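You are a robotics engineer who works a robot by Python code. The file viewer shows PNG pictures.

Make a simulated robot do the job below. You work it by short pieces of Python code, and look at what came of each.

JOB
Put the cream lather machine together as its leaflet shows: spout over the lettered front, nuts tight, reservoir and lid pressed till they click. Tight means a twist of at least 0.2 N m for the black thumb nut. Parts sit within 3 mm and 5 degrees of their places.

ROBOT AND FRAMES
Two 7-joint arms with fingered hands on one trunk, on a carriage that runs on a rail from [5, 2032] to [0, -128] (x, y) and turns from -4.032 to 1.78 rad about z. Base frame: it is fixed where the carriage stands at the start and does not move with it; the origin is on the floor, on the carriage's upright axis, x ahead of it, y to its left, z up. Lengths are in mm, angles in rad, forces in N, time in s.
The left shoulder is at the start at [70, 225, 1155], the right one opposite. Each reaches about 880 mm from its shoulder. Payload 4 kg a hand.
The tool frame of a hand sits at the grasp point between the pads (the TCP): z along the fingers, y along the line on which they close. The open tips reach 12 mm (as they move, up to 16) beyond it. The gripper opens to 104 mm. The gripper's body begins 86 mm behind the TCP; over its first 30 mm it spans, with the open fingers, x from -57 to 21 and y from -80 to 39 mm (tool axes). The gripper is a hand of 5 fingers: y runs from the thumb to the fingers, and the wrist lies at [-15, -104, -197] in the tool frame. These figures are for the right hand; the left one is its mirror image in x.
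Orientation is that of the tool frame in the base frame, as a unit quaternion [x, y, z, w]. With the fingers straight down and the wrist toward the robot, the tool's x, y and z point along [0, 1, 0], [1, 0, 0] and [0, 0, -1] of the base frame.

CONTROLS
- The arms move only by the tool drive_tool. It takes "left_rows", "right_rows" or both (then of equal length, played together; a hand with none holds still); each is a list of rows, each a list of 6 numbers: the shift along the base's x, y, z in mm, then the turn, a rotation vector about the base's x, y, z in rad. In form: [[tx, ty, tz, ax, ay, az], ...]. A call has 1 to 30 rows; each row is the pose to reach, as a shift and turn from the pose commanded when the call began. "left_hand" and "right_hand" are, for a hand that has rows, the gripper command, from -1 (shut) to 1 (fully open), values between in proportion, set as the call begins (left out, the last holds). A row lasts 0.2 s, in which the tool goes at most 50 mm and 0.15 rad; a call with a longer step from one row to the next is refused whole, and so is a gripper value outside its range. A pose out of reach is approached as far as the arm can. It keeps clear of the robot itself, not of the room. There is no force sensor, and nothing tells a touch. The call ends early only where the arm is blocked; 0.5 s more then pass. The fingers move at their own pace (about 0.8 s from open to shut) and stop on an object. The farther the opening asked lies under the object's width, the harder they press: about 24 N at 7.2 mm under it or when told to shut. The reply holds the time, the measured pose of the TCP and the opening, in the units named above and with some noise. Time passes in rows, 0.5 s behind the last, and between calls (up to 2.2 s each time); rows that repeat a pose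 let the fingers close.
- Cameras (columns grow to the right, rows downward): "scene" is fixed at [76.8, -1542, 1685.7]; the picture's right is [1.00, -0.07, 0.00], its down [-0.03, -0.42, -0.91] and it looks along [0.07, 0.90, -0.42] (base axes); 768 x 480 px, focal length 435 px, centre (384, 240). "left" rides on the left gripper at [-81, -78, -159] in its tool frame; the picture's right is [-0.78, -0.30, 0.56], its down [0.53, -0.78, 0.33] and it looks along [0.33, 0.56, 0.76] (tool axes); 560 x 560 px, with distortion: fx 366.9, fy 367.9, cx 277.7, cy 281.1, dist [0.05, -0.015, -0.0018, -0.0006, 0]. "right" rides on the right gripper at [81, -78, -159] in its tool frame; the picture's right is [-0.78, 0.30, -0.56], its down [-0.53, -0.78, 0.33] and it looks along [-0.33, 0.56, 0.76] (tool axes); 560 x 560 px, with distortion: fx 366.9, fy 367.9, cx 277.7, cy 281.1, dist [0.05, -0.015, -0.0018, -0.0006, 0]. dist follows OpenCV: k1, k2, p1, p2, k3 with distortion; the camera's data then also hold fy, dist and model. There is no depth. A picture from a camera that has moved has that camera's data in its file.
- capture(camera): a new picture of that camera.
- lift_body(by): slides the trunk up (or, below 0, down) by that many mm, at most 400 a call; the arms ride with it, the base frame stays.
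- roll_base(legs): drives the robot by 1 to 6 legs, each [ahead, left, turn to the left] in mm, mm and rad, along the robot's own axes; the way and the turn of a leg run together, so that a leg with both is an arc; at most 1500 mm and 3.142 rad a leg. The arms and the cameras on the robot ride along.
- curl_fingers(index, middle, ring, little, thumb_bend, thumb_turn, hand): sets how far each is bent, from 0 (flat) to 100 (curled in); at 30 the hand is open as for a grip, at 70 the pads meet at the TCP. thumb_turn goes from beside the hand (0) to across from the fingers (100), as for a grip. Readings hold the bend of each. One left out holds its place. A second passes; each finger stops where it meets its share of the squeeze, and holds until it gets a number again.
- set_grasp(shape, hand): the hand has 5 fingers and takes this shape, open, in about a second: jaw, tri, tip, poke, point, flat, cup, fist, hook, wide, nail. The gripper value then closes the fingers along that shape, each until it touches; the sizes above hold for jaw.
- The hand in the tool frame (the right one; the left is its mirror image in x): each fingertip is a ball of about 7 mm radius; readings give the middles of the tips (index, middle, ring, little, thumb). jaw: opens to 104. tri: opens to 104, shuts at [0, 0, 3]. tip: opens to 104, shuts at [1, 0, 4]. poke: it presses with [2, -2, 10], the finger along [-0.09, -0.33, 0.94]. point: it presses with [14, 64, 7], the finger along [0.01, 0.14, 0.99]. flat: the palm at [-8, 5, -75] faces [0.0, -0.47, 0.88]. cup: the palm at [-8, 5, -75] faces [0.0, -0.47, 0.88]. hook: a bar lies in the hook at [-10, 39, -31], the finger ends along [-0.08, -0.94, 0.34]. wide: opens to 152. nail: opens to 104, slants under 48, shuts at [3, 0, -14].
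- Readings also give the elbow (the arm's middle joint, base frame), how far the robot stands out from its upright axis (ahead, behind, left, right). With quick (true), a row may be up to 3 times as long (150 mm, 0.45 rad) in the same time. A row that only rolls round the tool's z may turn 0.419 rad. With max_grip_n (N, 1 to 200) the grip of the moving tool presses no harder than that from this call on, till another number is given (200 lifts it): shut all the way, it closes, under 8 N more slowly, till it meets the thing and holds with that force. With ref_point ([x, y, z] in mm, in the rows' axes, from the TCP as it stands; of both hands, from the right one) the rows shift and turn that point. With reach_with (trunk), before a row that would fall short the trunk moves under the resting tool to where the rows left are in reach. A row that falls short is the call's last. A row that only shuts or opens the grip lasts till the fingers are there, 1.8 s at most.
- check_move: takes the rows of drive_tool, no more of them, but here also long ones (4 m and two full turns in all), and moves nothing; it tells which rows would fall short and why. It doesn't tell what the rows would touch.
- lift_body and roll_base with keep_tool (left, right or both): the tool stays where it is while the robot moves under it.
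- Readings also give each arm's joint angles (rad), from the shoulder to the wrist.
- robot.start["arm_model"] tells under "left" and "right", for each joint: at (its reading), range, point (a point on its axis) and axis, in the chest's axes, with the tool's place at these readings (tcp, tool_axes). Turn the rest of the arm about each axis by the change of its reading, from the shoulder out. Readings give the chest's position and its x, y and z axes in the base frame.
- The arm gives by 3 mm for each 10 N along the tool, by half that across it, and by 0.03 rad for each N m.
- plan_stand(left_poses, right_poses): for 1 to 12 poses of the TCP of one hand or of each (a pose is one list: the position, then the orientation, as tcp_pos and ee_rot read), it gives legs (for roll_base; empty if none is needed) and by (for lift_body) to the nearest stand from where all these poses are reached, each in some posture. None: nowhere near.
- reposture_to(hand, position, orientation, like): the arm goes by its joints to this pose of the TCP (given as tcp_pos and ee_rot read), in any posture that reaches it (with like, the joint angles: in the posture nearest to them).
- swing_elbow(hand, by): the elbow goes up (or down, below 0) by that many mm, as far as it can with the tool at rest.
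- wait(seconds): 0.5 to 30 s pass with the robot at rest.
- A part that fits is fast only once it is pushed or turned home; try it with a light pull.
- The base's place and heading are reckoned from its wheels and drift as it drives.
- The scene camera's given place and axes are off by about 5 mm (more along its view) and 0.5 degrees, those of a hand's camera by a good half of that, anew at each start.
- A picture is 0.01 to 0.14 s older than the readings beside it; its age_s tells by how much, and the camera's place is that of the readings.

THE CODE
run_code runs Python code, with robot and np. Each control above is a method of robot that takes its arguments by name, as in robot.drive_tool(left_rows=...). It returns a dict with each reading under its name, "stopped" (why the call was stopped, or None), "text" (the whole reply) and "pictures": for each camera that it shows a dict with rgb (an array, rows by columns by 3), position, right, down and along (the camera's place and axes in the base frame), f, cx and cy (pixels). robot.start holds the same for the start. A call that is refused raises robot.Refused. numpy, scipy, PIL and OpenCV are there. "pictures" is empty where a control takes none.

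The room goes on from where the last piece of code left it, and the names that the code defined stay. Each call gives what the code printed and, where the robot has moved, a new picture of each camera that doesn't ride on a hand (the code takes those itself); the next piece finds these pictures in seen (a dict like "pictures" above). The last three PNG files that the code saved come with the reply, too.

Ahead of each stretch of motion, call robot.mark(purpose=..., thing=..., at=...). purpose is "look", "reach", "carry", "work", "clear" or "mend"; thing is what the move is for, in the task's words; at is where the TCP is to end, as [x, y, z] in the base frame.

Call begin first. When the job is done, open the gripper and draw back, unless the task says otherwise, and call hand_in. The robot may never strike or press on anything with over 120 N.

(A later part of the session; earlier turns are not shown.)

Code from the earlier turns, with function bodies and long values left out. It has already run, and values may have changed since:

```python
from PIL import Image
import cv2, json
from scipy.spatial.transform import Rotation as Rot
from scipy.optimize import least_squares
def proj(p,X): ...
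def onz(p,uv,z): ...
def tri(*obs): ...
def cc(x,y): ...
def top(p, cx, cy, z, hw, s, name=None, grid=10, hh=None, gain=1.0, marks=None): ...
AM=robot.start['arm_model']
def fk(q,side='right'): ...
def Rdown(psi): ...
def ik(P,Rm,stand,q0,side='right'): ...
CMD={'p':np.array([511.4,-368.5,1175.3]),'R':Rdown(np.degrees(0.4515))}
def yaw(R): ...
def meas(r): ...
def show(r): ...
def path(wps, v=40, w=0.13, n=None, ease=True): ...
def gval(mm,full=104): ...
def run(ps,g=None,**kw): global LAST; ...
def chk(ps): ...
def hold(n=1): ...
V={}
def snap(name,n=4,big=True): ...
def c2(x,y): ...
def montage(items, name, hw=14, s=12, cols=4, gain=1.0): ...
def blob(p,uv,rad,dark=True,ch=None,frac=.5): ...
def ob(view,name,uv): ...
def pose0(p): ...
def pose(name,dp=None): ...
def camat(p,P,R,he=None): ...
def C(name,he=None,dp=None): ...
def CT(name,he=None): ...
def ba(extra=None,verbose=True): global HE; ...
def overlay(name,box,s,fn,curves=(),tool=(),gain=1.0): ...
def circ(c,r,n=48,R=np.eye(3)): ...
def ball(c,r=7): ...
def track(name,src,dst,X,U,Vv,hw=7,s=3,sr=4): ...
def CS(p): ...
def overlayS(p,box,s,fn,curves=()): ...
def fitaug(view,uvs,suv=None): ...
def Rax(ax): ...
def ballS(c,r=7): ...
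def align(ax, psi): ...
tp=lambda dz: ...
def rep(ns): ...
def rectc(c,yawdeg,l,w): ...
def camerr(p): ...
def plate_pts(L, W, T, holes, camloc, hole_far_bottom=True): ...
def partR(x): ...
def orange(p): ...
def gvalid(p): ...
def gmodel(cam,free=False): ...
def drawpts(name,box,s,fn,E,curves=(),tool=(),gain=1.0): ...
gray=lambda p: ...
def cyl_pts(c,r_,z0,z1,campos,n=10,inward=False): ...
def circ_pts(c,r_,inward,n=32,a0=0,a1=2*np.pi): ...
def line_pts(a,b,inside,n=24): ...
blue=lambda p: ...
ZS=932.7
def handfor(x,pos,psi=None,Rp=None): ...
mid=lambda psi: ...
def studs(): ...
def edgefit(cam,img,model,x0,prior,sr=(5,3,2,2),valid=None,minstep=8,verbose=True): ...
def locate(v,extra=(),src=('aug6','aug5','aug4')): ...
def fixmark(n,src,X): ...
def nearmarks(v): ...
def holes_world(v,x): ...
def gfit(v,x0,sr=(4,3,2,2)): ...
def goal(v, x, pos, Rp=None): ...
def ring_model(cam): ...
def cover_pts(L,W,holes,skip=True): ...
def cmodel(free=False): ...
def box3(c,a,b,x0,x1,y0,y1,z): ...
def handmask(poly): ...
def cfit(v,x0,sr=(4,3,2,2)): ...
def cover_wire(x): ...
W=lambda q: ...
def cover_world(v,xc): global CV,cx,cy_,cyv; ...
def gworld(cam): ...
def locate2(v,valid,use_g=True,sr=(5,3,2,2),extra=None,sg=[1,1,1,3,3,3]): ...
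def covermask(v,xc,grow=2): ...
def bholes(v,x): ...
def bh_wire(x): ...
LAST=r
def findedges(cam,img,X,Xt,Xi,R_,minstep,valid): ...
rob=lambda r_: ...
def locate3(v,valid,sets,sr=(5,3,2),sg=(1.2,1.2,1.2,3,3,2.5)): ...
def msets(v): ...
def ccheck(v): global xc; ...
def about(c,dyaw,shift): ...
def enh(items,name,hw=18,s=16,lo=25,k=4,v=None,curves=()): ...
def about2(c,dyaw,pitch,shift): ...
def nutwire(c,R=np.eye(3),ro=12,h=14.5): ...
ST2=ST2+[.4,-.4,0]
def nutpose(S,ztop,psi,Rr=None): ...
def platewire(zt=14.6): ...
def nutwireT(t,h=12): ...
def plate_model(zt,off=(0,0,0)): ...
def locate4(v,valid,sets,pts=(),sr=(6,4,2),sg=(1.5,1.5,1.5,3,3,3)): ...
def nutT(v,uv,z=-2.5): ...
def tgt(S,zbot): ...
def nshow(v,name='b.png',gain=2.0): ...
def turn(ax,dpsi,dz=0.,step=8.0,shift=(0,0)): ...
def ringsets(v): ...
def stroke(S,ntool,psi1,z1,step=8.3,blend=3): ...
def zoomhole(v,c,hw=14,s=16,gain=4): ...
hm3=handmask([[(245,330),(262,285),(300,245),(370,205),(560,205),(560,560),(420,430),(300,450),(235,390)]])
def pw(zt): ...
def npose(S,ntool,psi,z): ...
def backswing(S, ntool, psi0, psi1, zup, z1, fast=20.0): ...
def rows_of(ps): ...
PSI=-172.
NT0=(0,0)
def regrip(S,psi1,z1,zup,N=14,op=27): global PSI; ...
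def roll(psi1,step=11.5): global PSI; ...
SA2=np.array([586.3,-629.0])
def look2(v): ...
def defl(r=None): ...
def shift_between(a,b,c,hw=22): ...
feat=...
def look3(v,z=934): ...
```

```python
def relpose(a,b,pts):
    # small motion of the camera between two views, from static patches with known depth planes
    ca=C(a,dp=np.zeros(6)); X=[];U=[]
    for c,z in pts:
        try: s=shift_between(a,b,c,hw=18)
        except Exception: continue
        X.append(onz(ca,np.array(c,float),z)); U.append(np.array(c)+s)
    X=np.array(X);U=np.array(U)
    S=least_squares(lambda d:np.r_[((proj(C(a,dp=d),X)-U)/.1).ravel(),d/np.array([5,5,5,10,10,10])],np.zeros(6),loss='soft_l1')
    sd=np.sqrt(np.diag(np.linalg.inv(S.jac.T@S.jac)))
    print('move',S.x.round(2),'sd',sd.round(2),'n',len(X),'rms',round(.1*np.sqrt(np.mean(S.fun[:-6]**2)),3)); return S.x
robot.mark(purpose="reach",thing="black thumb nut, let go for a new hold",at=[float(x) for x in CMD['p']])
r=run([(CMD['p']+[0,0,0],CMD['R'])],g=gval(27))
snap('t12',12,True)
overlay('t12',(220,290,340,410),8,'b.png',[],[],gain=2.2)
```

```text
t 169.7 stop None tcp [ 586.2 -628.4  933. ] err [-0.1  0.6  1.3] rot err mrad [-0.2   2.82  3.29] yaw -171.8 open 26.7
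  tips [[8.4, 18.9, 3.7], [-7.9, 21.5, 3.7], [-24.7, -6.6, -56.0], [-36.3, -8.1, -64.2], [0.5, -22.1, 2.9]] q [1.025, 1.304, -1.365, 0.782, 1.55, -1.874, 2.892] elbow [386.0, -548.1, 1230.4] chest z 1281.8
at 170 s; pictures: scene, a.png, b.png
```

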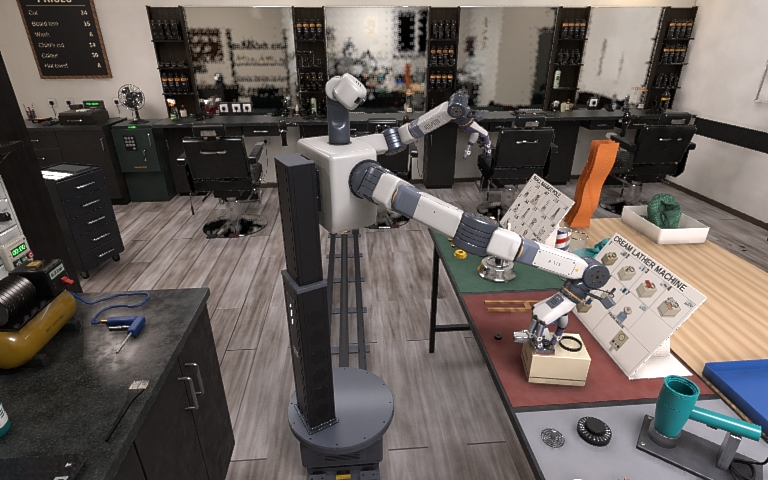

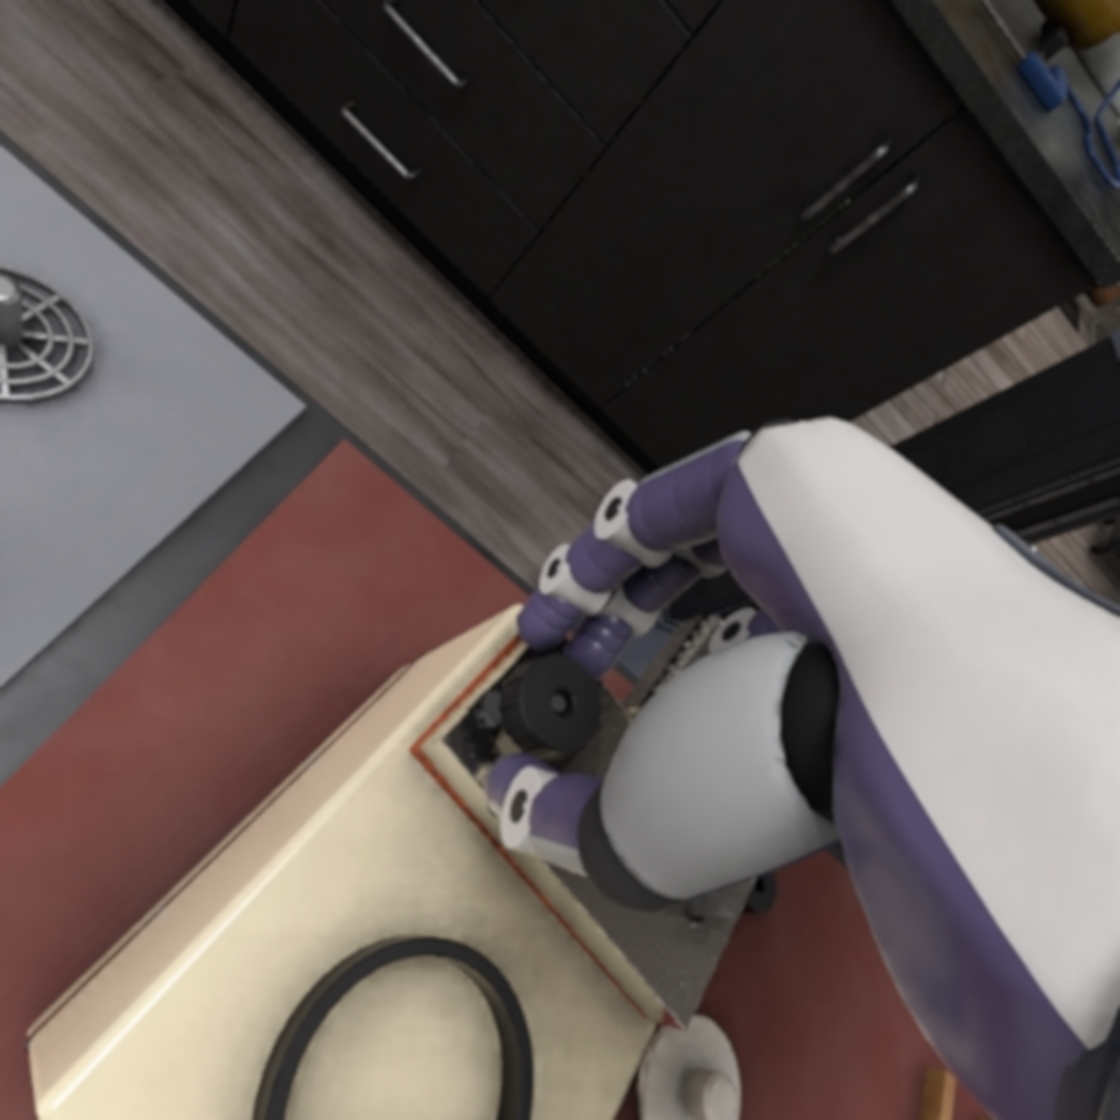

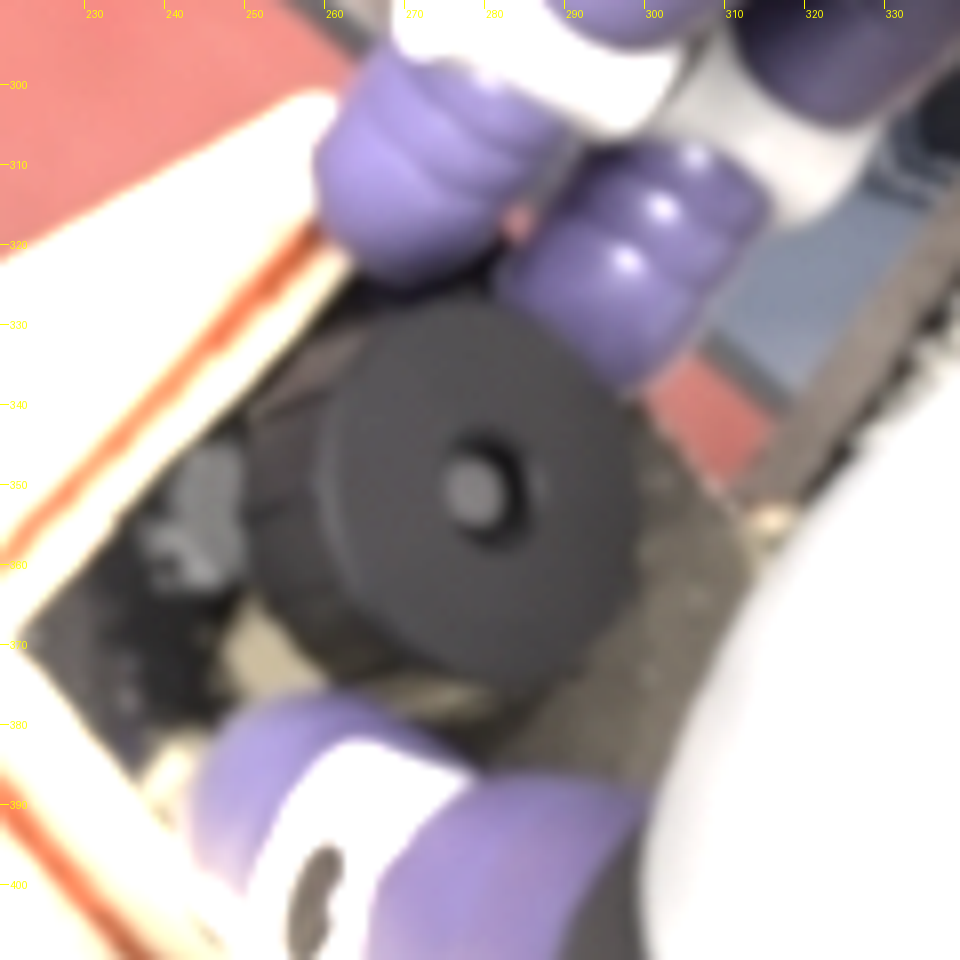

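```python
pts3=[((195,75),400),((218,22),500),((420,92),500),((432,108),500),((25,165),810),((155,205),807),((172,225),807),((210,475),908),((150,510),906),((255,520),906),((25,520),830),((210,372),904),((352,538),825),((518,45),850),((470,540),815)]
# better depths for the far features: use rotation-dominated fit with free depths
def relpose2(a,b,pts):
    ca=C(a,dp=np.zeros(6)); X=[];U=[];D=[]
    for c,z in pts:
        try: s=shift_between(a,b,c,hw=16)
        except Exception: continue
        X.append(onz(ca,np.array(c,float),z)); U.append(np.array(c)+s)
    X=np.array(X);U=np.array(U)
    S=least_squares(lambda d:np.r_[((proj(C(a,dp=d),X)-U)/.1).ravel(),d/np.array([5,5,5,10,10,10])],np.zeros(6),loss='soft_l1')
    sd=np.sqrt(np.diag(np.linalg.inv(S.jac.T@S.jac)))
    print('move',S.x.round(2),'sd',sd.round(2),'n',len(X),'res',(.1*S.fun[:-6]).reshape(-1,2).round(2).tolist()); return S.x
relpose2('t11','t12',pts3)
relpose2('t6','t7',pts3)
def unwrap_nut(v,ztop,S=None,r_=12.0,gain=4):
    cam=C(v); S=ST2[:2] if S is None else S
    a=np.radians(np.arange(0,360,.4)); zz=ztop-np.arange(-2,15,.1)
    A,Z=np.meshgrid(a,zz); X=np.c_[(S[0]+r_*np.cos(A)).ravel(),(S[1]+r_*np.sin(A)).ravel(),Z.ravel()]
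    uv=proj(cam,X).reshape(*A.shape,2).astype(np.float32)
    return np.clip(cv2.remap(V[v]['rgb'].astype(np.float32),uv[...,0],uv[...,1],cv2.INTER_CUBIC)*gain,0,255).astype(np.uint8)
locate4('t12',hm3,ringsets('t12'))
Image.fromarray(np.vstack([unwrap_nut(v,z) for v,z in(('t9',935.3),('t10',934.4),('t11',934),('t12',934))])).save('a.png')
overlay('t12',(230,310,320,400),10,'b.png',[circ(np.r_[ST2[:2],934],12.0),circ(np.r_[ST2[:2],924],12.0),circ(np.r_[ST2[:2],919.8],12.0)],[],gain=3.2)
```

```text
move [-0.54 -4.99  0.11 -5.22 -2.53 -4.26] sd [0.08 0.09 0.1  0.38 0.27 0.3 ] n 15 res [[0.17, 0.07], [6.11, 6.41], [-0.93, -0.18], [-2.08, 0.59], [0.23, 0.03], [0.07, -0.16], [0.19, 0.03], [0.57, 0.11], [-1.18, 2.4], [0.11, -0.57], [-7.63, 4.61], [-0.21, -0.51], [-0.01, -0.7], [0.13, -0.16], [-0.27, -1.02]]
move [ 0.83 -0.47  1.33  1.96  2.19  3.78] sd [0.04 0.05 0.07 0.33 0.19 0.22] n 15 res [[0.23, 0.0], [0.49, 0.44], [-0.53, 0.25], [1.26, -1.29], [-0.05, 0.03], [-0.05, -0.02], [-0.03, -0.18], [0.27, -0.06], [0.5, -0.96], [-0.01, 0.39], [-0.08, 0.07], [-0.14, 0.19], [0.03, -0.56], [-0.04, -0.47], [-0.48, 0.12]]
t12 dp [ 0.85 -1.79 -0.45 -0.1   0.48 -0.67] pose-cmd [ 0.81 -1.55  0.07] [-0.19  1.89  0.97] n [51] rms 0.3 []
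at 170 s; pictures: a.png, b.png
```

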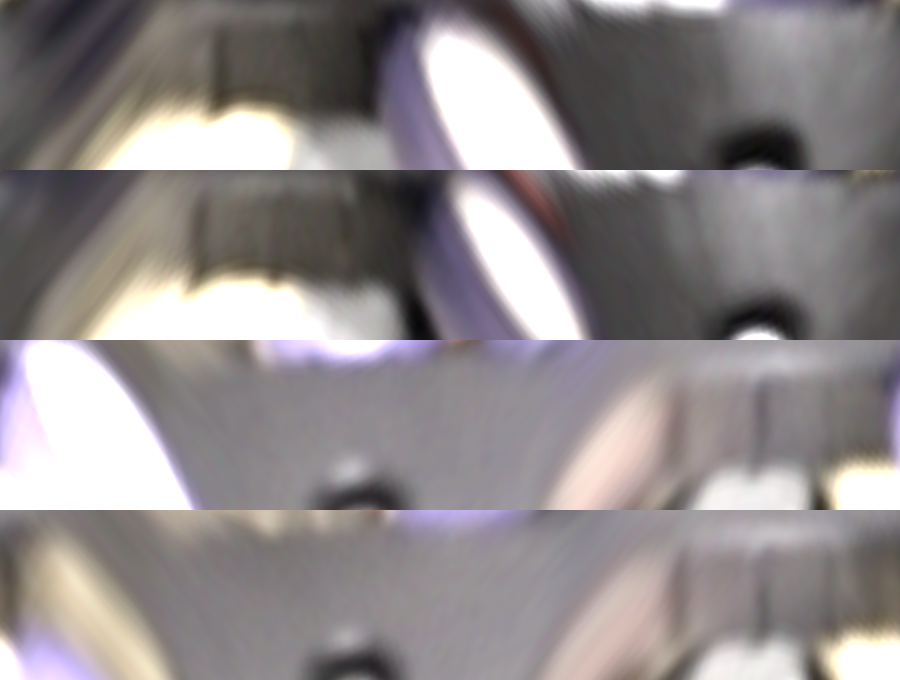

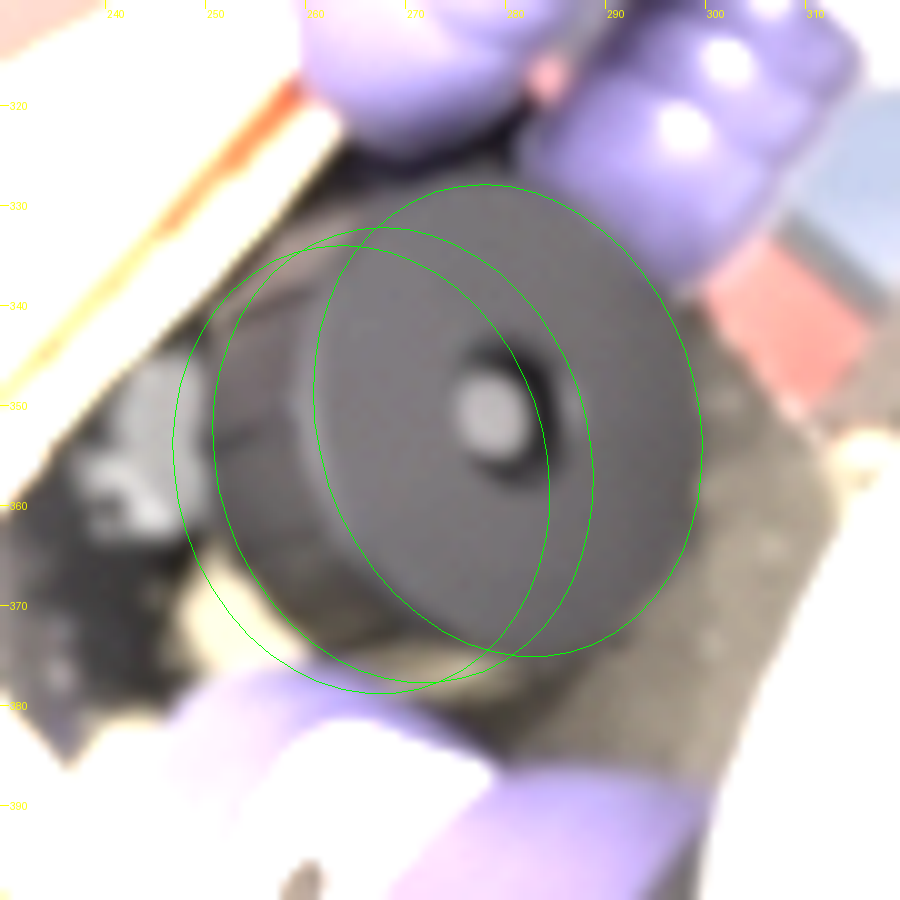

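```python
def regrip(S,psi1,z1,zup,N=200,op=27,cl=12.5,opened=False):
    global PSI
    ps=backswing(S,NT0,PSI,psi1,zup,z1)
    if opened: ps=ps[1:]
    t=robot.check_move(right_rows=rows_of(ps))['text']; assert 'every row' in t,t
    robot.mark(purpose="reach",thing="black thumb nut, new hold for the next turn",at=[float(x) for x in ps[-1][0]])
    r=run(ps,g=gval(op)); PSI=psi1
    r=run(hold(2),g=gval(cl),max_grip_n=N); return r
regrip(SA2,106,931.5,947,opened=True)
r=roll(-10); print('defl',defl())
look2('t13')
Image.fromarray(np.vstack([unwrap_nut(v,z) for v,z in(('t10',934.4),('t12',934),('t13',933.6))])).save('a.png')
```

```text
t 175.2 stop None tcp [ 586.3 -628.1  933. ] err [0.  0.9 1.5] rot err mrad [ 4.24 -1.42  3.69] yaw 106.2 open 26.0
  tips [[8.4, 18.9, 3.7], [-8.9, 19.7, 4.6], [-25.1, -6.6, -55.2], [-36.7, -9.0, -62.1], [0.5, -22.1, 2.9]] q [1.147, 1.335, -1.89, 0.445, 2.642, -1.688, -2.466] elbow [380.5, -553.6, 1236.4] chest z 1283.2
t 176.6 stop None tcp [ 586.7 -628.   932.7] err [0.4 1.  1.2] rot err mrad [3.96 0.56 3.69] yaw 106.2 open 16.0
  tips [[9.4, 14.6, 3.5], [-8.9, 14.2, 4.0], [-23.8, -7.9, -62.1], [-35.5, -7.8, -66.9], [-0.7, -15.8, 2.5]] q [1.145, 1.333, -1.892, 0.442, 2.646, -1.689, -2.466] elbow [381.0, -556.1, 1236.3] chest z 1283.2
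t 180.0 stop None tcp [ 585.6 -628.4  931.1] err [-0.7  0.6 -0.4] rot err mrad [-3.06 -2.57  3.2 ] yaw -9.8 open 16.0
  tips [[9.4, 14.6, 3.5], [-7.5, 14.3, 3.6], [-24.8, -5.1, -64.9], [-37.3, -6.3, -69.6], [-0.3, -17.0, 2.9]] q [-0.037, 1.972, -1.114, 1.632, 2.302, 0.122, 0.003] elbow [312.8, -583.0, 1399.6] chest z 1280.6
defl 1.2500000000000002
t13 dp [ 0.5   1.32 -0.47  1.54  0.04  2.45] pose-cmd [ 0.22  1.56 -0.63] [ 0.01 -1.24  4.05] n [82] rms 0.26 [[0.3, -0.0]]
at 180 s; pictures: scene, b.png, a.png
```

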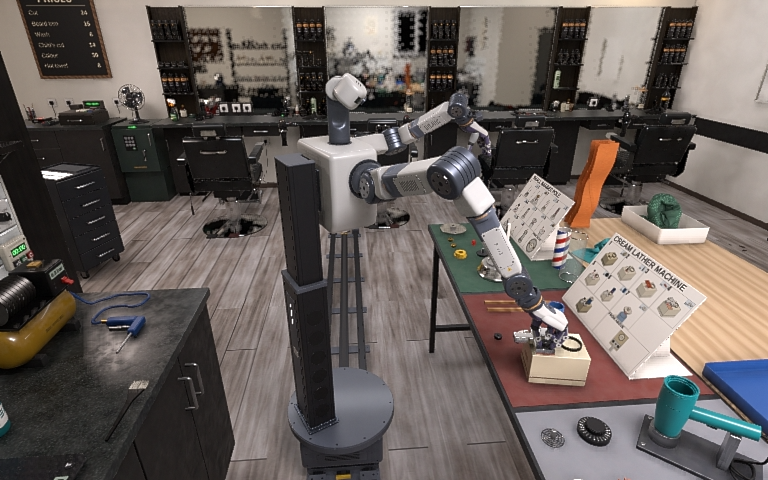

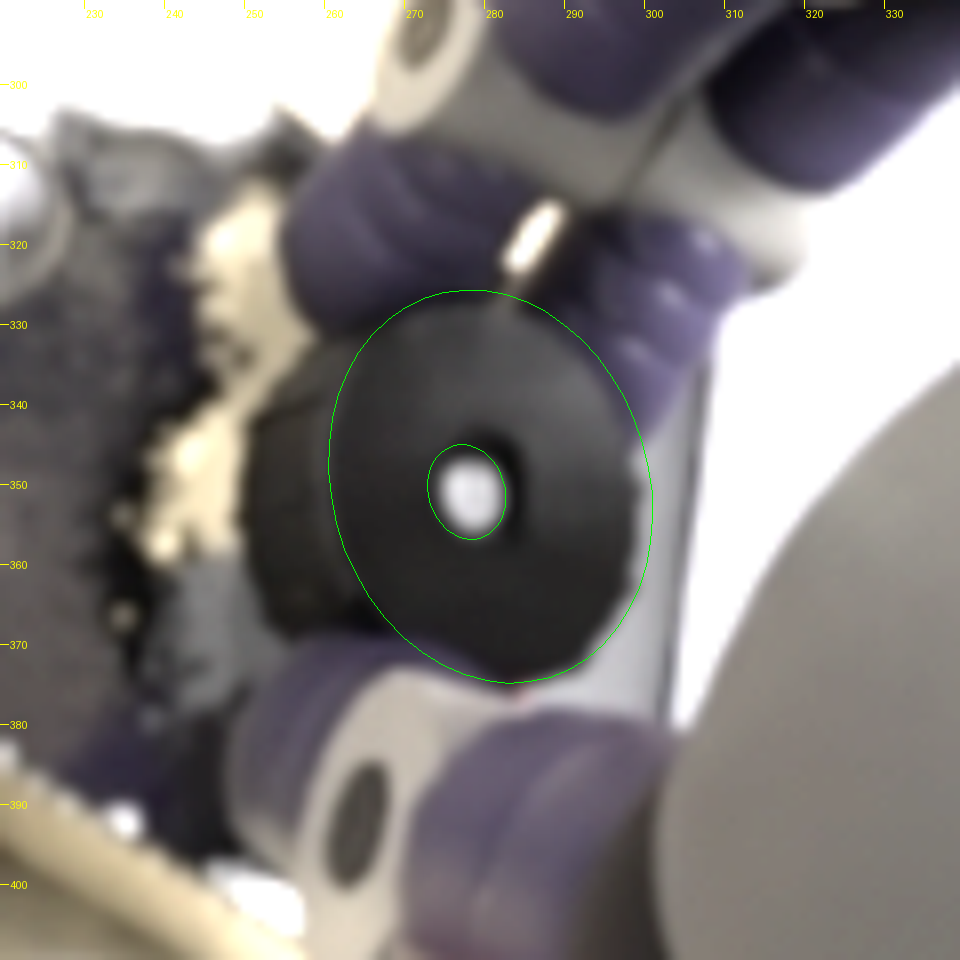

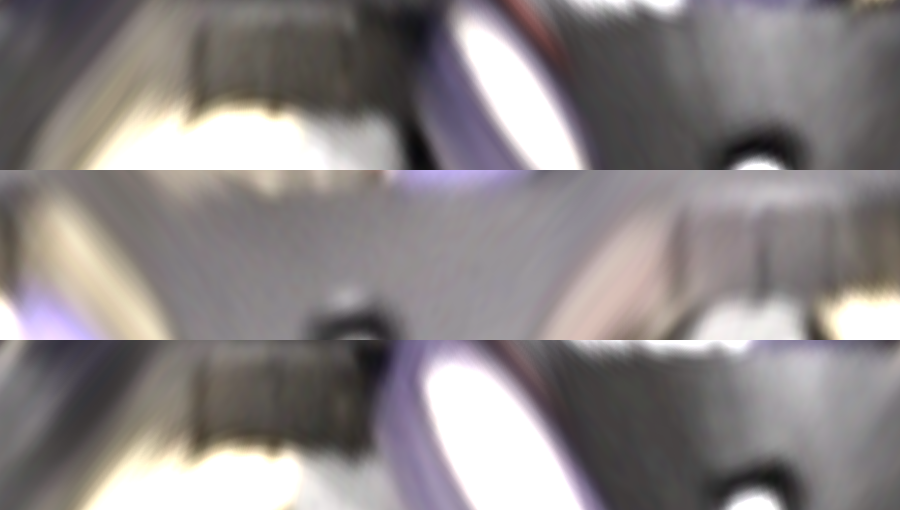

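```python
def nutdepth(v,S,z0,angs,r0=12.3):
    cam=C(v); p=V[v]
    us=blob(p,proj(cam,np.r_[S,ZS][None])[0]+[.6,0],6.5,dark=False)
    Sx=onz(cam,us,ZS)[:2]
    a=np.radians(np.concatenate([np.arange(*q,3.) for q in angs])); d=np.c_[np.cos(a),np.sin(a),0*a]
    def m(x): X=np.r_[Sx,x[0]]+r0*d; return X,X+.2*np.c_[-d[:,1],d[:,0],0*a],X+.5*d
    x,E=edgefit(cam,gray(p),m,[z0],lambda y:[(y[0]-z0)/5],sr=(3,2,2),minstep=6,verbose=False)
    print(v,'stud',Sx.round(2),'nut top',x.round(2),len(E)); return x
for v,z in(('t8',936.3),('t9',935.5),('t10',934.6),('t13',934)): nutdepth(v,ST2[:2],z,[(235,285)])
Image.fromarray(np.hstack([zoomhole(v,blob(V[v],proj(C(v),np.r_[ST2[:2],ZS][None])[0]+[.6,0],6.5,dark=False),gain=3.5,s=12) for v in('t9','t10','t13')])).save('a.png')
Image.fromarray(np.hstack([zoomhole(v,blob(V[v],proj(C(v),np.r_[ST2[:2],ZS][None])[0]+[.6,0],6.5,dark=False),gain=3.5,s=8,hw=34) for v in('t10','t13')])).save('b.png')
```

```text
t8 stud [ 586.78 -629.  ] nut top [935.97] 17
t9 stud [ 586.61 -628.81] nut top [935.41] 17
t10 stud [ 586.41 -628.82] nut top [934.53] 14
t13 stud [ 586.12 -628.7 ] nut top [933.82] 17
at 180 s; pictures: a.png, b.png
```

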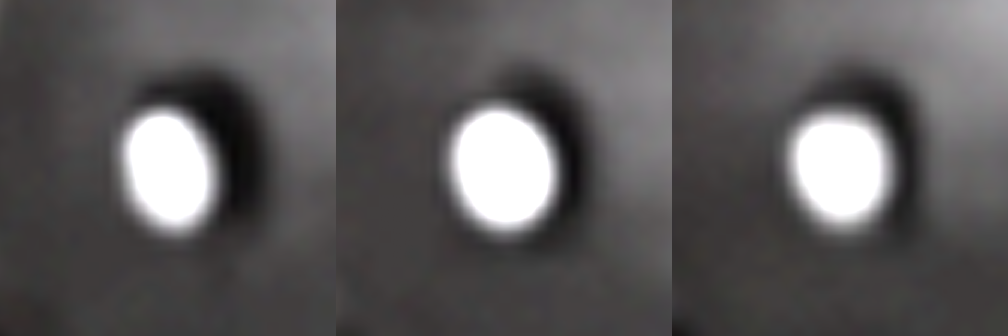

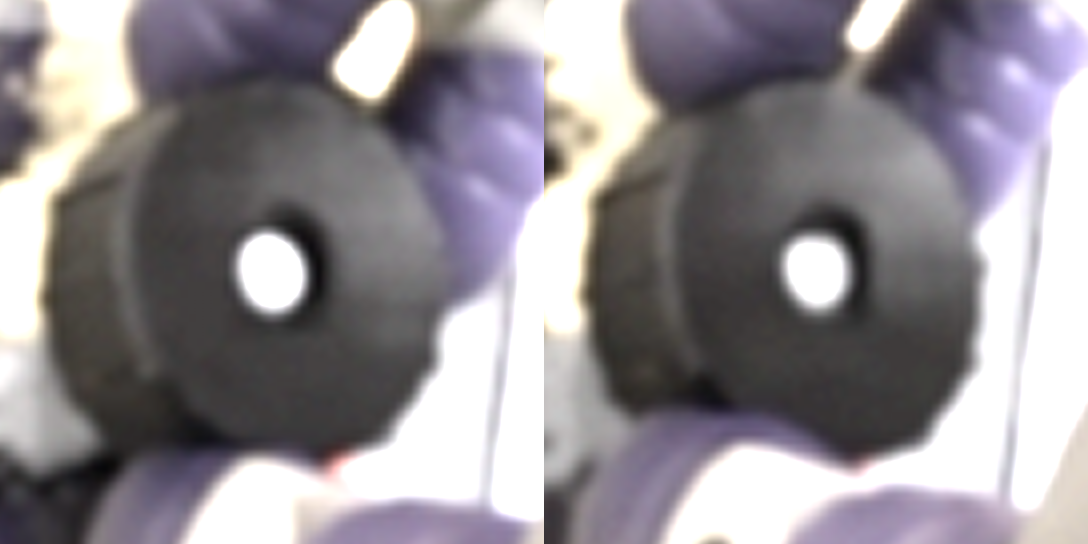

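```python
r=roll(-172); print('defl',defl())
look3('t14',933.4)
Image.fromarray(np.vstack([unwrap_nut(v,z) for v,z in(('t12',934),('t13',933.8),('t14',933.4))])).save('a.png')
```

```text
Traceback (most recent call last):
  File "code108", line 1, in <module>
    r=roll(-172); print('defl',defl())
  File "code99", line 13, in roll
    t=robot.check_move(right_rows=rows_of(ps))['text']; assert 'every row' in t,t
                                                               ^^^^^^^^^^^^^^^^
AssertionError: right hand would fall short: row 6, 7, 8, 9 (row 6: joint 1, 2, 5 at its end (1 is at the shoulder); short by 2.0 mm and 0.105 rad; another posture of the arm reaches the last pose; with reach_with the robot looks for a place from which the rows are in reach)
right fingertips at the last pose, as now bent (base frame): [[574.0, -639.0, 928.0], [571.0, -622.0, 928.0], [588.0, -603.0, 997.0], [587.0, -591.0, 1002.0], [603.0, -625.0, 929.0]]
at 180 s; pictures: scene
```

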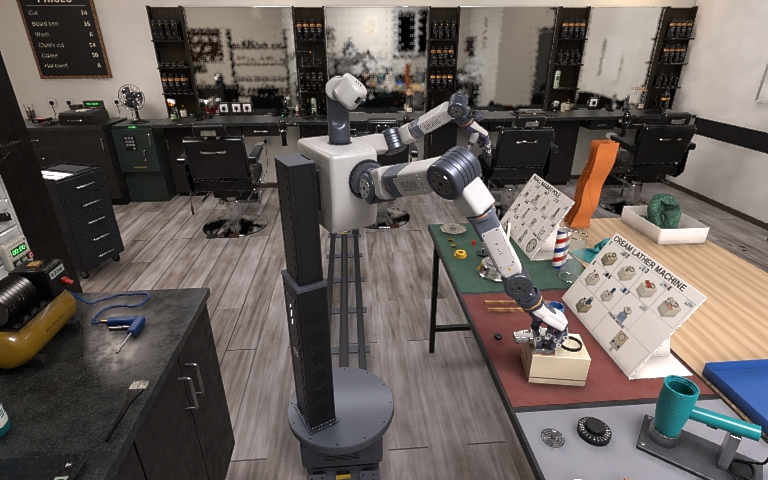

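```python
for step in (8,5.5,3):
    qs=np.arange(-10-step,-172,-step)[:30]
    t=robot.check_move(right_rows=rows_of([(CMD['p'].copy(),Rdown(q)) for q in qs]))['text']; print(step,qs[-1],t.split('\n')[0])
```

```text
8 -170 right hand would fall short: row 8, 9, 10, 11, 12 (row 8: joint 1, 2, 5 at its end (1 is at the shoulder); short by 3.0 mm and 0.122 rad; another posture of the arm reaches the last pose; with reach_with the robot looks for a place from which the rows are in reach)
5.5 -169.5 right hand would fall short: row 11, 12, 13, 14, 15, 16, 27, 28, 29 (row 11: joint 1, 2, 5 at its end (1 is at the shoulder); short by 2.0 mm and 0.105 rad; another posture of the arm reaches the last pose; with reach_with the robot looks for a place from which the rows are in reach)
3 -100 right hand would fall short: row 19, 20, 21, 22, 23, 24, 25, 26, 27, 28, 29, 30 (row 19: joint 1, 2, 5 at its end (1 is at the shoulder); short by 2.0 mm and 0.052 rad; another posture of the arm reaches the last pose; with reach_with the robot looks for a place from which the rows are in reach)
at 180 s; pictures: scene
```

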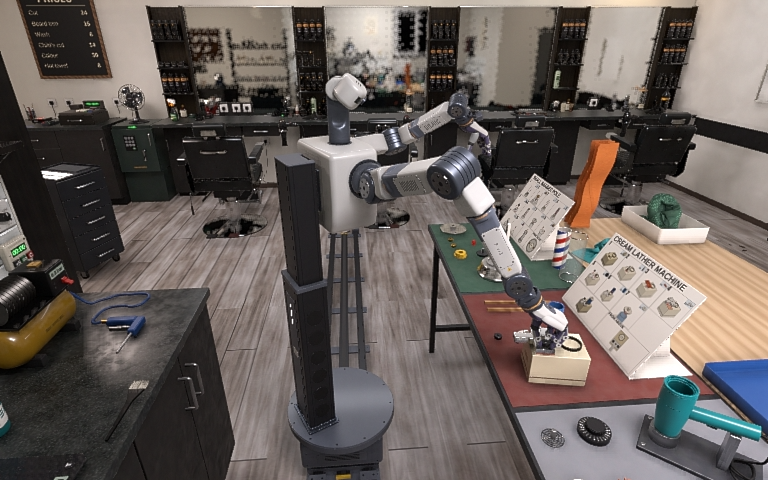

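```python
def chkseq(seq):
    # seq: list of (dz,psi) way points, long rows
    rows=[]; a=PSI
    for dz,q in seq:
        n=max(1,int(np.ceil(abs(q-a)/40)))
        for k in range(1,n+1): rows.append([0.,0.,float(dz),0.,0.,float(np.radians(a+(q-a)*k/n-PSI))])
        a=q
    t=robot.check_move(right_rows=rows)['text'].split('\n')[0]; print(seq,[round(np.degrees(r[5])+PSI) for r in rows],'\n   ',t[:170])
for seq in ([(0,-55)],[(0,-55),(15,-55),(15,106),(0,106),(0,-172)],[(0,-55),(15,-55),(15,130),(0,130),(0,-172)],[(15,-10),(15,106),(0,106),(0,-172)],[(0,-55),(15,-55),(15,60),(0,60),(0,-172)]): chkseq(seq)
# self-motion map
r=LAST; ch=np.array(r['chest position']); print({k:r[k] for k in r if 'chest' in k or 'base' in k})
```

```text
[(0, -55)] [-32, -55] 
    every row is in reach
[(0, -55), (15, -55), (15, 106), (0, 106), (0, -172)] [-32, -55, -55, -23, 9, 42, 74, 106, 106, 66, 27, -13, -53, -93, -132, -172] 
    right hand would fall short: row 8, 9, 10 (row 8: joint 1 at its end (1 is at the shoulder); short by 1.0 mm and 0.279 rad; another posture of the arm reaches the last po
[(0, -55), (15, -55), (15, 130), (0, 130), (0, -172)] [-32, -55, -55, -18, 19, 56, 93, 130, 130, 92, 54, 17, -21, -59, -96, -134, -172] 
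    right hand would fall short: row 7, 8, 9, 10, 11 (row 7: joint 1 at its end (1 is at the shoulder); short by 1.0 mm and 0.052 rad; another posture of the arm reaches the 
[(15, -10), (15, 106), (0, 106), (0, -172)] [-10, 29, 67, 106, 106, 66, 27, -13, -53, -93, -132, -172] 
    right hand would fall short: row 10, 11, 12 (row 10: joint 1, 2, 5 at its end (1 is at the shoulder); short by 2.0 mm and 0.489 rad; another posture of the arm reaches th
[(0, -55), (15, -55), (15, 60), (0, 60), (0, -172)] [-32, -55, -55, -17, 22, 60, 60, 21, -17, -56, -95, -133, -172] 
    right hand would fall short: row 11, 12, 13 (row 11: joint 1, 2, 5 at its end (1 is at the shoulder); short by 1.0 mm and 0.541 rad; another posture of the arm reaches th
{'chest position': [-0.1, -125.3, 1280.6], 'chest axes': [[0.8998, 0.4362, 0.0], [-0.4362, 0.8998, -0.0001], [0.0, 0.0, 1.0]]}
at 180 s; pictures: scene
```

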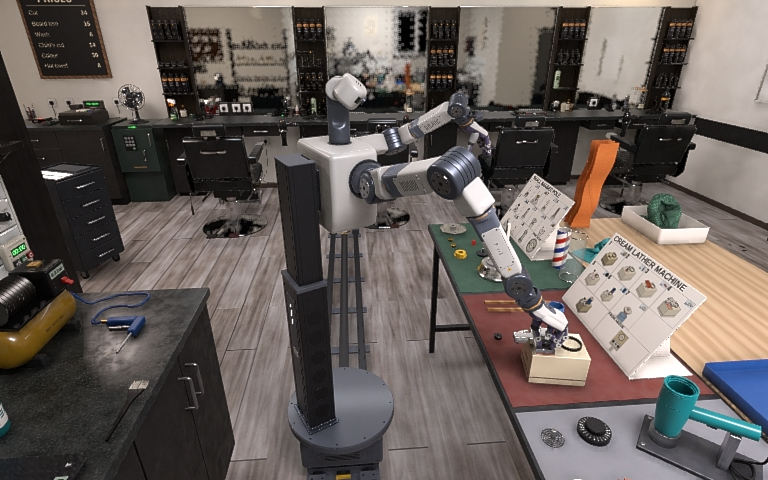

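```python
HD=np.arctan2(.4362,.8998); Rb=Rot.from_euler('z',HD).as_matrix()
RG=np.array(AM['right']['range'])
def fkj(q):
    m=AM['right']; R=np.eye(3); t=np.zeros(3); pts=[];ax=[]
    for i in range(7):
        a=np.array(m['axis'][i]);a=a/np.linalg.norm(a);P=np.array(m['point'][i]); pts.append(R@P+t); ax.append(R@a)
        Ri=Rot.from_rotvec(a*(q[i]-m['at'][i])).as_matrix(); t=t+R@(P-Ri@P); R=R@Ri
    p=R@np.array(m['tcp'])+t; Rt=R@np.array(m['tool_axes']).T
    J=np.array([np.r_[np.cross(a,p-P)/1000,a] for a,P in zip(ax,pts)]).T
    return p,Rt,J,pts
def track_ik(q,P,psis,zc,W=np.ones(7),k0=0.,xy=(-0.1,-125.3)):
    q=np.array(q,float); out=[]; Pc=Rb.T@(np.array(P)-[xy[0],xy[1],zc])
    for s in psis:
        Rc=Rb.T@Rdown(s)
        for it in range(3):
            p,R,J,pts=fkj(q); e=np.r_[(Pc-p)/1000,Rot.from_matrix(Rc@R.T).as_rotvec()]
            Wi=np.diag(1/W); Jp=Wi@J.T@np.linalg.inv(J@Wi@J.T+1e-6*np.eye(6)); q=q+Jp@e
            if it==0 and k0: q=q+(np.eye(7)-Jp@J)@(-k0*(q-RG.mean(1))/(RG[:,1]-RG[:,0])**2)
        out.append(np.r_[q,pts[3][2]+zc])
    return np.array(out)
P=[586.3,-629,932]
T=[((0.592,1.288,-0.661,0.44,-1.175,1.808,0.784),106,-10,(0.426,1.915,-1.372,1.628,0.841,-0.11,1.297)),
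((0.426,1.915,-1.372,1.628,0.841,-0.11,1.297),-10,-172,(0.897,1.29,-1.155,0.78,1.463,-1.908,2.896)),
((0.897,1.29,-1.155,0.78,1.463,-1.908,2.896),-172,106,(0.579,1.29,-0.656,0.443,-1.164,1.803,0.778)),
((1.025,1.304,-1.365,0.782,1.55,-1.874,2.892),-172,106,(1.147,1.335,-1.89,0.445,2.642,-1.688,-2.466)),
((1.145,1.333,-1.892,0.442,2.646,-1.689,-2.466),106,-10,(-0.037,1.972,-1.114,1.632,2.302,0.122,0.003))]
for q0,a,b,q1 in T:
    o=track_ik(q0,P,np.linspace(a,b,140),1284); print(a,b,o[-1].round(2),'obs',q1)
```

```text
106 -10 [   0.41    1.91   -1.36    1.62    0.82   -0.11    1.32 1372.65] obs (0.426, 1.915, -1.372, 1.628, 0.841, -0.11, 1.297)
-10 -172 [   0.89    1.29   -1.14    0.77    1.45   -1.91    2.89 1219.22] obs (0.897, 1.29, -1.155, 0.78, 1.463, -1.908, 2.896)
-172 106 [   0.56    1.27   -0.55    0.43   -1.26    1.82    0.79 1199.7 ] obs (0.579, 1.29, -0.656, 0.443, -1.164, 1.803, 0.778)
-172 106 [  -1.66    1.92    0.24    0.43    0.18    1.66    0.52 1253.53] obs (1.147, 1.335, -1.89, 0.445, 2.642, -1.688, -2.466)
106 -10 [   0.1     1.94   -1.19    1.62    2.75    0.08   -0.5  1390.62] obs (-0.037, 1.972, -1.114, 1.632, 2.302, 0.122, 0.003)
at 180 s; pictures: none, as the robot has not moved
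```

```python
def swivel(q,P,psi,zc,dz):
    q=np.array(q,float); z0=fkj(q)[3][3][2]
    for it in range(400):
        p,R,J,pts=fkj(q); n=np.linalg.svd(J)[2][-1]; d=(fkj(q+1e-3*n)[3][3][2]-pts[3][2])/1e-3; need=z0+dz-pts[3][2]
        if abs(need)<.3: break
        q=q+n*np.clip(need/d,-.02,.02); q=track_ik(q,P,[psi],zc)[0,:7]
    return q
def margin(o): return np.minimum(o[:,:7]-RG[:,0],RG[:,1]-o[:,:7])
def rep(tag,o,ps):
    m=margin(o); bad=np.where(m.min(1)<.06)[0]
    print(tag,'end',o[-1].round(2),'min|q6|',np.abs(o[:,5]).min().round(2),'limit at',(round(ps[bad[0]]),int(m[bad[0]].argmin())+1) if len(bad) else None,'elbow z',o[:,7].min().round(),o[:,7].max().round(),'max dq/dpsi',(np.abs(np.diff(o[:,:7],axis=0)).max()/np.radians(abs(ps[1]-ps[0]))).round(1))
qn=np.array(LAST['right_joint angles']); zc=1281
ps_=np.linspace(-10,125,68); o=track_ik(qn,P,ps_,zc); rep('back',o,ps_); print(o[::8].round(2))
for pa in (60,106):
    qa=track_ik(qn,P,np.linspace(-10,pa,60),zc)[-1,:7]
    for dz in (0,-20,-40,-60,-90):
        qb=swivel(qa,P,pa,zc,dz); ps_=np.linspace(pa,-175,140); o=track_ik(qb,P,ps_,zc); print(pa,dz,qb.round(2)); rep('   stroke',o,ps_)
        ps2=ps_[::-1]; o2=track_ik(o[-1,:7],P,ps2,zc); rep('   back',o2,ps2)
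```

```text
back end [   1.18    1.15   -2.31    0.17    2.85   -1.88   -2.83 1200.21] min|q6| 0.02 limit at (89, 5) elbow z 1200.0 1397.0 max dq/dpsi 4.8
[[  -0.02    1.97   -1.12    1.63    2.3     0.11    0.01 1397.05]
 [   0.98    1.9    -1.72    1.52    2.2    -0.25   -0.46 1329.09]
 [   1.34    1.89   -1.93    1.39    2.4    -0.52   -0.98 1294.63]
 [   1.49    1.84   -2.03    1.24    2.51   -0.77   -1.33 1277.98]
 [   1.56    1.75   -2.11    1.07    2.6    -1.01   -1.63 1271.02]
 [   1.57    1.63   -2.2     0.89    2.7    -1.23   -1.92 1269.05]
 [   1.49    1.48   -2.27    0.69    2.8    -1.43   -2.19 1264.37]
 [   1.36    1.34   -2.3     0.49    2.85   -1.63   -2.46 1248.97]
 [   1.23    1.2    -2.3     0.26    2.86   -1.81   -2.72 1222.3 ]]
60 0 [ 1.55  1.71 -2.13  1.01  2.64 -1.08 -1.73]
   stroke end [  -1.7     2.5    -1.07    0.74    3.93   -1.59    2.24 1237.56] min|q6| 0.0 limit at (-33, 5) elbow z 1238.0 1423.0 max dq/dpsi 5.4
   back end [   1.61    1.71   -2.17    1.01    2.62   -1.09   -1.72 1268.46] min|q6| 0.0 limit at (-175, 5) elbow z 1238.0 1423.0 max dq/dpsi 5.6
60 -20 [ 1.92  1.76 -2.35  1.01  2.47 -1.13 -1.66]
   stroke end [   1.31    1.29   -1.84    0.74    1.77   -1.8     2.91 1246.65] min|q6| 0.3 limit at None elbow z 1247.0 1319.0 max dq/dpsi 3.8
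   back end [   1.88    1.75   -2.33    1.01    2.49   -1.12   -1.67 1254.02] min|q6| 0.28 limit at None elbow z 1247.0 1320.0 max dq/dpsi 4.0
60 -40 [ 2.15  1.81 -2.44  1.01  2.31 -1.18 -1.6 ]
   stroke end [   1.5     1.26   -2.19    0.74    1.93   -1.74    2.89 1261.25] min|q6| 0.45 limit at None elbow z 1225.0 1279.0 max dq/dpsi 2.8
   back end [   2.12    1.8    -2.43    1.01    2.34   -1.17   -1.61 1234.19] min|q6| 0.44 limit at None elbow z 1229.0 1279.0 max dq/dpsi 2.8
60 -60 [ 2.32  1.86 -2.47  1.01  2.17 -1.24 -1.55]
   stroke end [   1.64    1.22   -2.47    0.74    2.08   -1.68    2.86 1273.53] min|q6| 0.58 limit at (-101, 3) elbow z 1204.0 1292.0 max dq/dpsi 2.3
   back end [   2.3     1.86   -2.47    1.01    2.19   -1.23   -1.56 1213.7 ] min|q6| 0.58 limit at (-161, 3) elbow z 1207.0 1292.0 max dq/dpsi 2.3
60 -90 [ 2.51  1.94 -2.47  1.01  1.96 -1.33 -1.5 ]
   stroke end [   3.66    2.14   -3.06    0.74    0.51   -2.2     2.71 1134.09] min|q6| 0.78 limit at (-68, 3) elbow z 1127.0 1181.0 max dq/dpsi 1.9
   back end [   2.49    1.93   -2.47    1.01    1.99   -1.32   -1.5  1185.54] min|q6| 0.77 limit at (-175, 1) elbow z 1126.0 1186.0 max dq/dpsi 1.9
106 0 [ 1.34  1.31 -2.3   0.45  2.86 -1.67 -2.51]
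   stroke end [  -1.69    2.5    -1.04    0.74    3.9    -1.59    2.25 1240.77] min|q6| 0.01 limit at (106, 5) elbow z 1241.0 1423.0 max dq/dpsi 6.4
   back end [   1.37    1.31   -2.38    0.45    2.91   -1.66   -2.52 1246.31] min|q6| 0.01 limit at (-175, 5) elbow z 1241.0 1423.0 max dq/dpsi 7.4
106 -20 [ 0.91  1.34 -1.39  0.45  2.38 -1.72 -2.41]
   stroke end [  -1.39    2.      0.32    0.74    5.46    1.6    -0.33 1288.43] min|q6| 0.0 limit at (70, 5) elbow z 1225.0 1407.0 max dq/dpsi 1.1
   back end [   0.92    1.34   -1.42    0.45    2.4    -1.72   -2.41 1225.43] min|q6| 0.0 limit at (-175, 5) elbow z 1225.0 1407.0 max dq/dpsi 1.1
106 -40 [ 0.61  1.3  -0.71  0.45  2.01 -1.8  -2.36]
   stroke end [   0.84    1.27   -1.02    0.74    4.55    1.95   -0.23 1210.4 ] min|q6| 0.0 limit at (74, 5) elbow z 1205.0 1381.0 max dq/dpsi 1.7
   back end [   0.58    1.29   -0.62    0.45    1.95   -1.81   -2.35 1201.42] min|q6| 0.0 limit at (-175, 5) elbow z 1201.0 1382.0 max dq/dpsi 2.0
106 -60 [ 0.48  1.23 -0.22  0.45  1.63 -1.88 -2.33]
   stroke end [   0.52    1.01    0.08    0.74    0.51   -2.2     2.71 1134.21] min|q6| 0.78 limit at (-120, 6) elbow z 1127.0 1192.0 max dq/dpsi 1.9
   back end [   0.49    1.24   -0.27    0.45    1.68   -1.87   -2.33 1187.18] min|q6| 0.77 limit at (-175, 6) elbow z 1127.0 1199.0 max dq/dpsi 1.9
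106 -90 [ 0.55  1.06  0.52  0.45  0.81 -2.05 -2.4 ]
   stroke end [   0.99    0.6     1.29    0.74   -1.33   -1.98    2.13 1136.53] min|q6| 1.44 limit at (106, 6) elbow z 983.0 1155.0 max dq/dpsi 1.2
   back end [   0.55    1.06    0.52    0.45    0.82   -2.05   -2.4  1154.96] min|q6| 1.43 limit at (-175, 6) elbow z 983.0 1155.0 max dq/dpsi 1.1
at 180 s; pictures: none, as the robot has not moved
```

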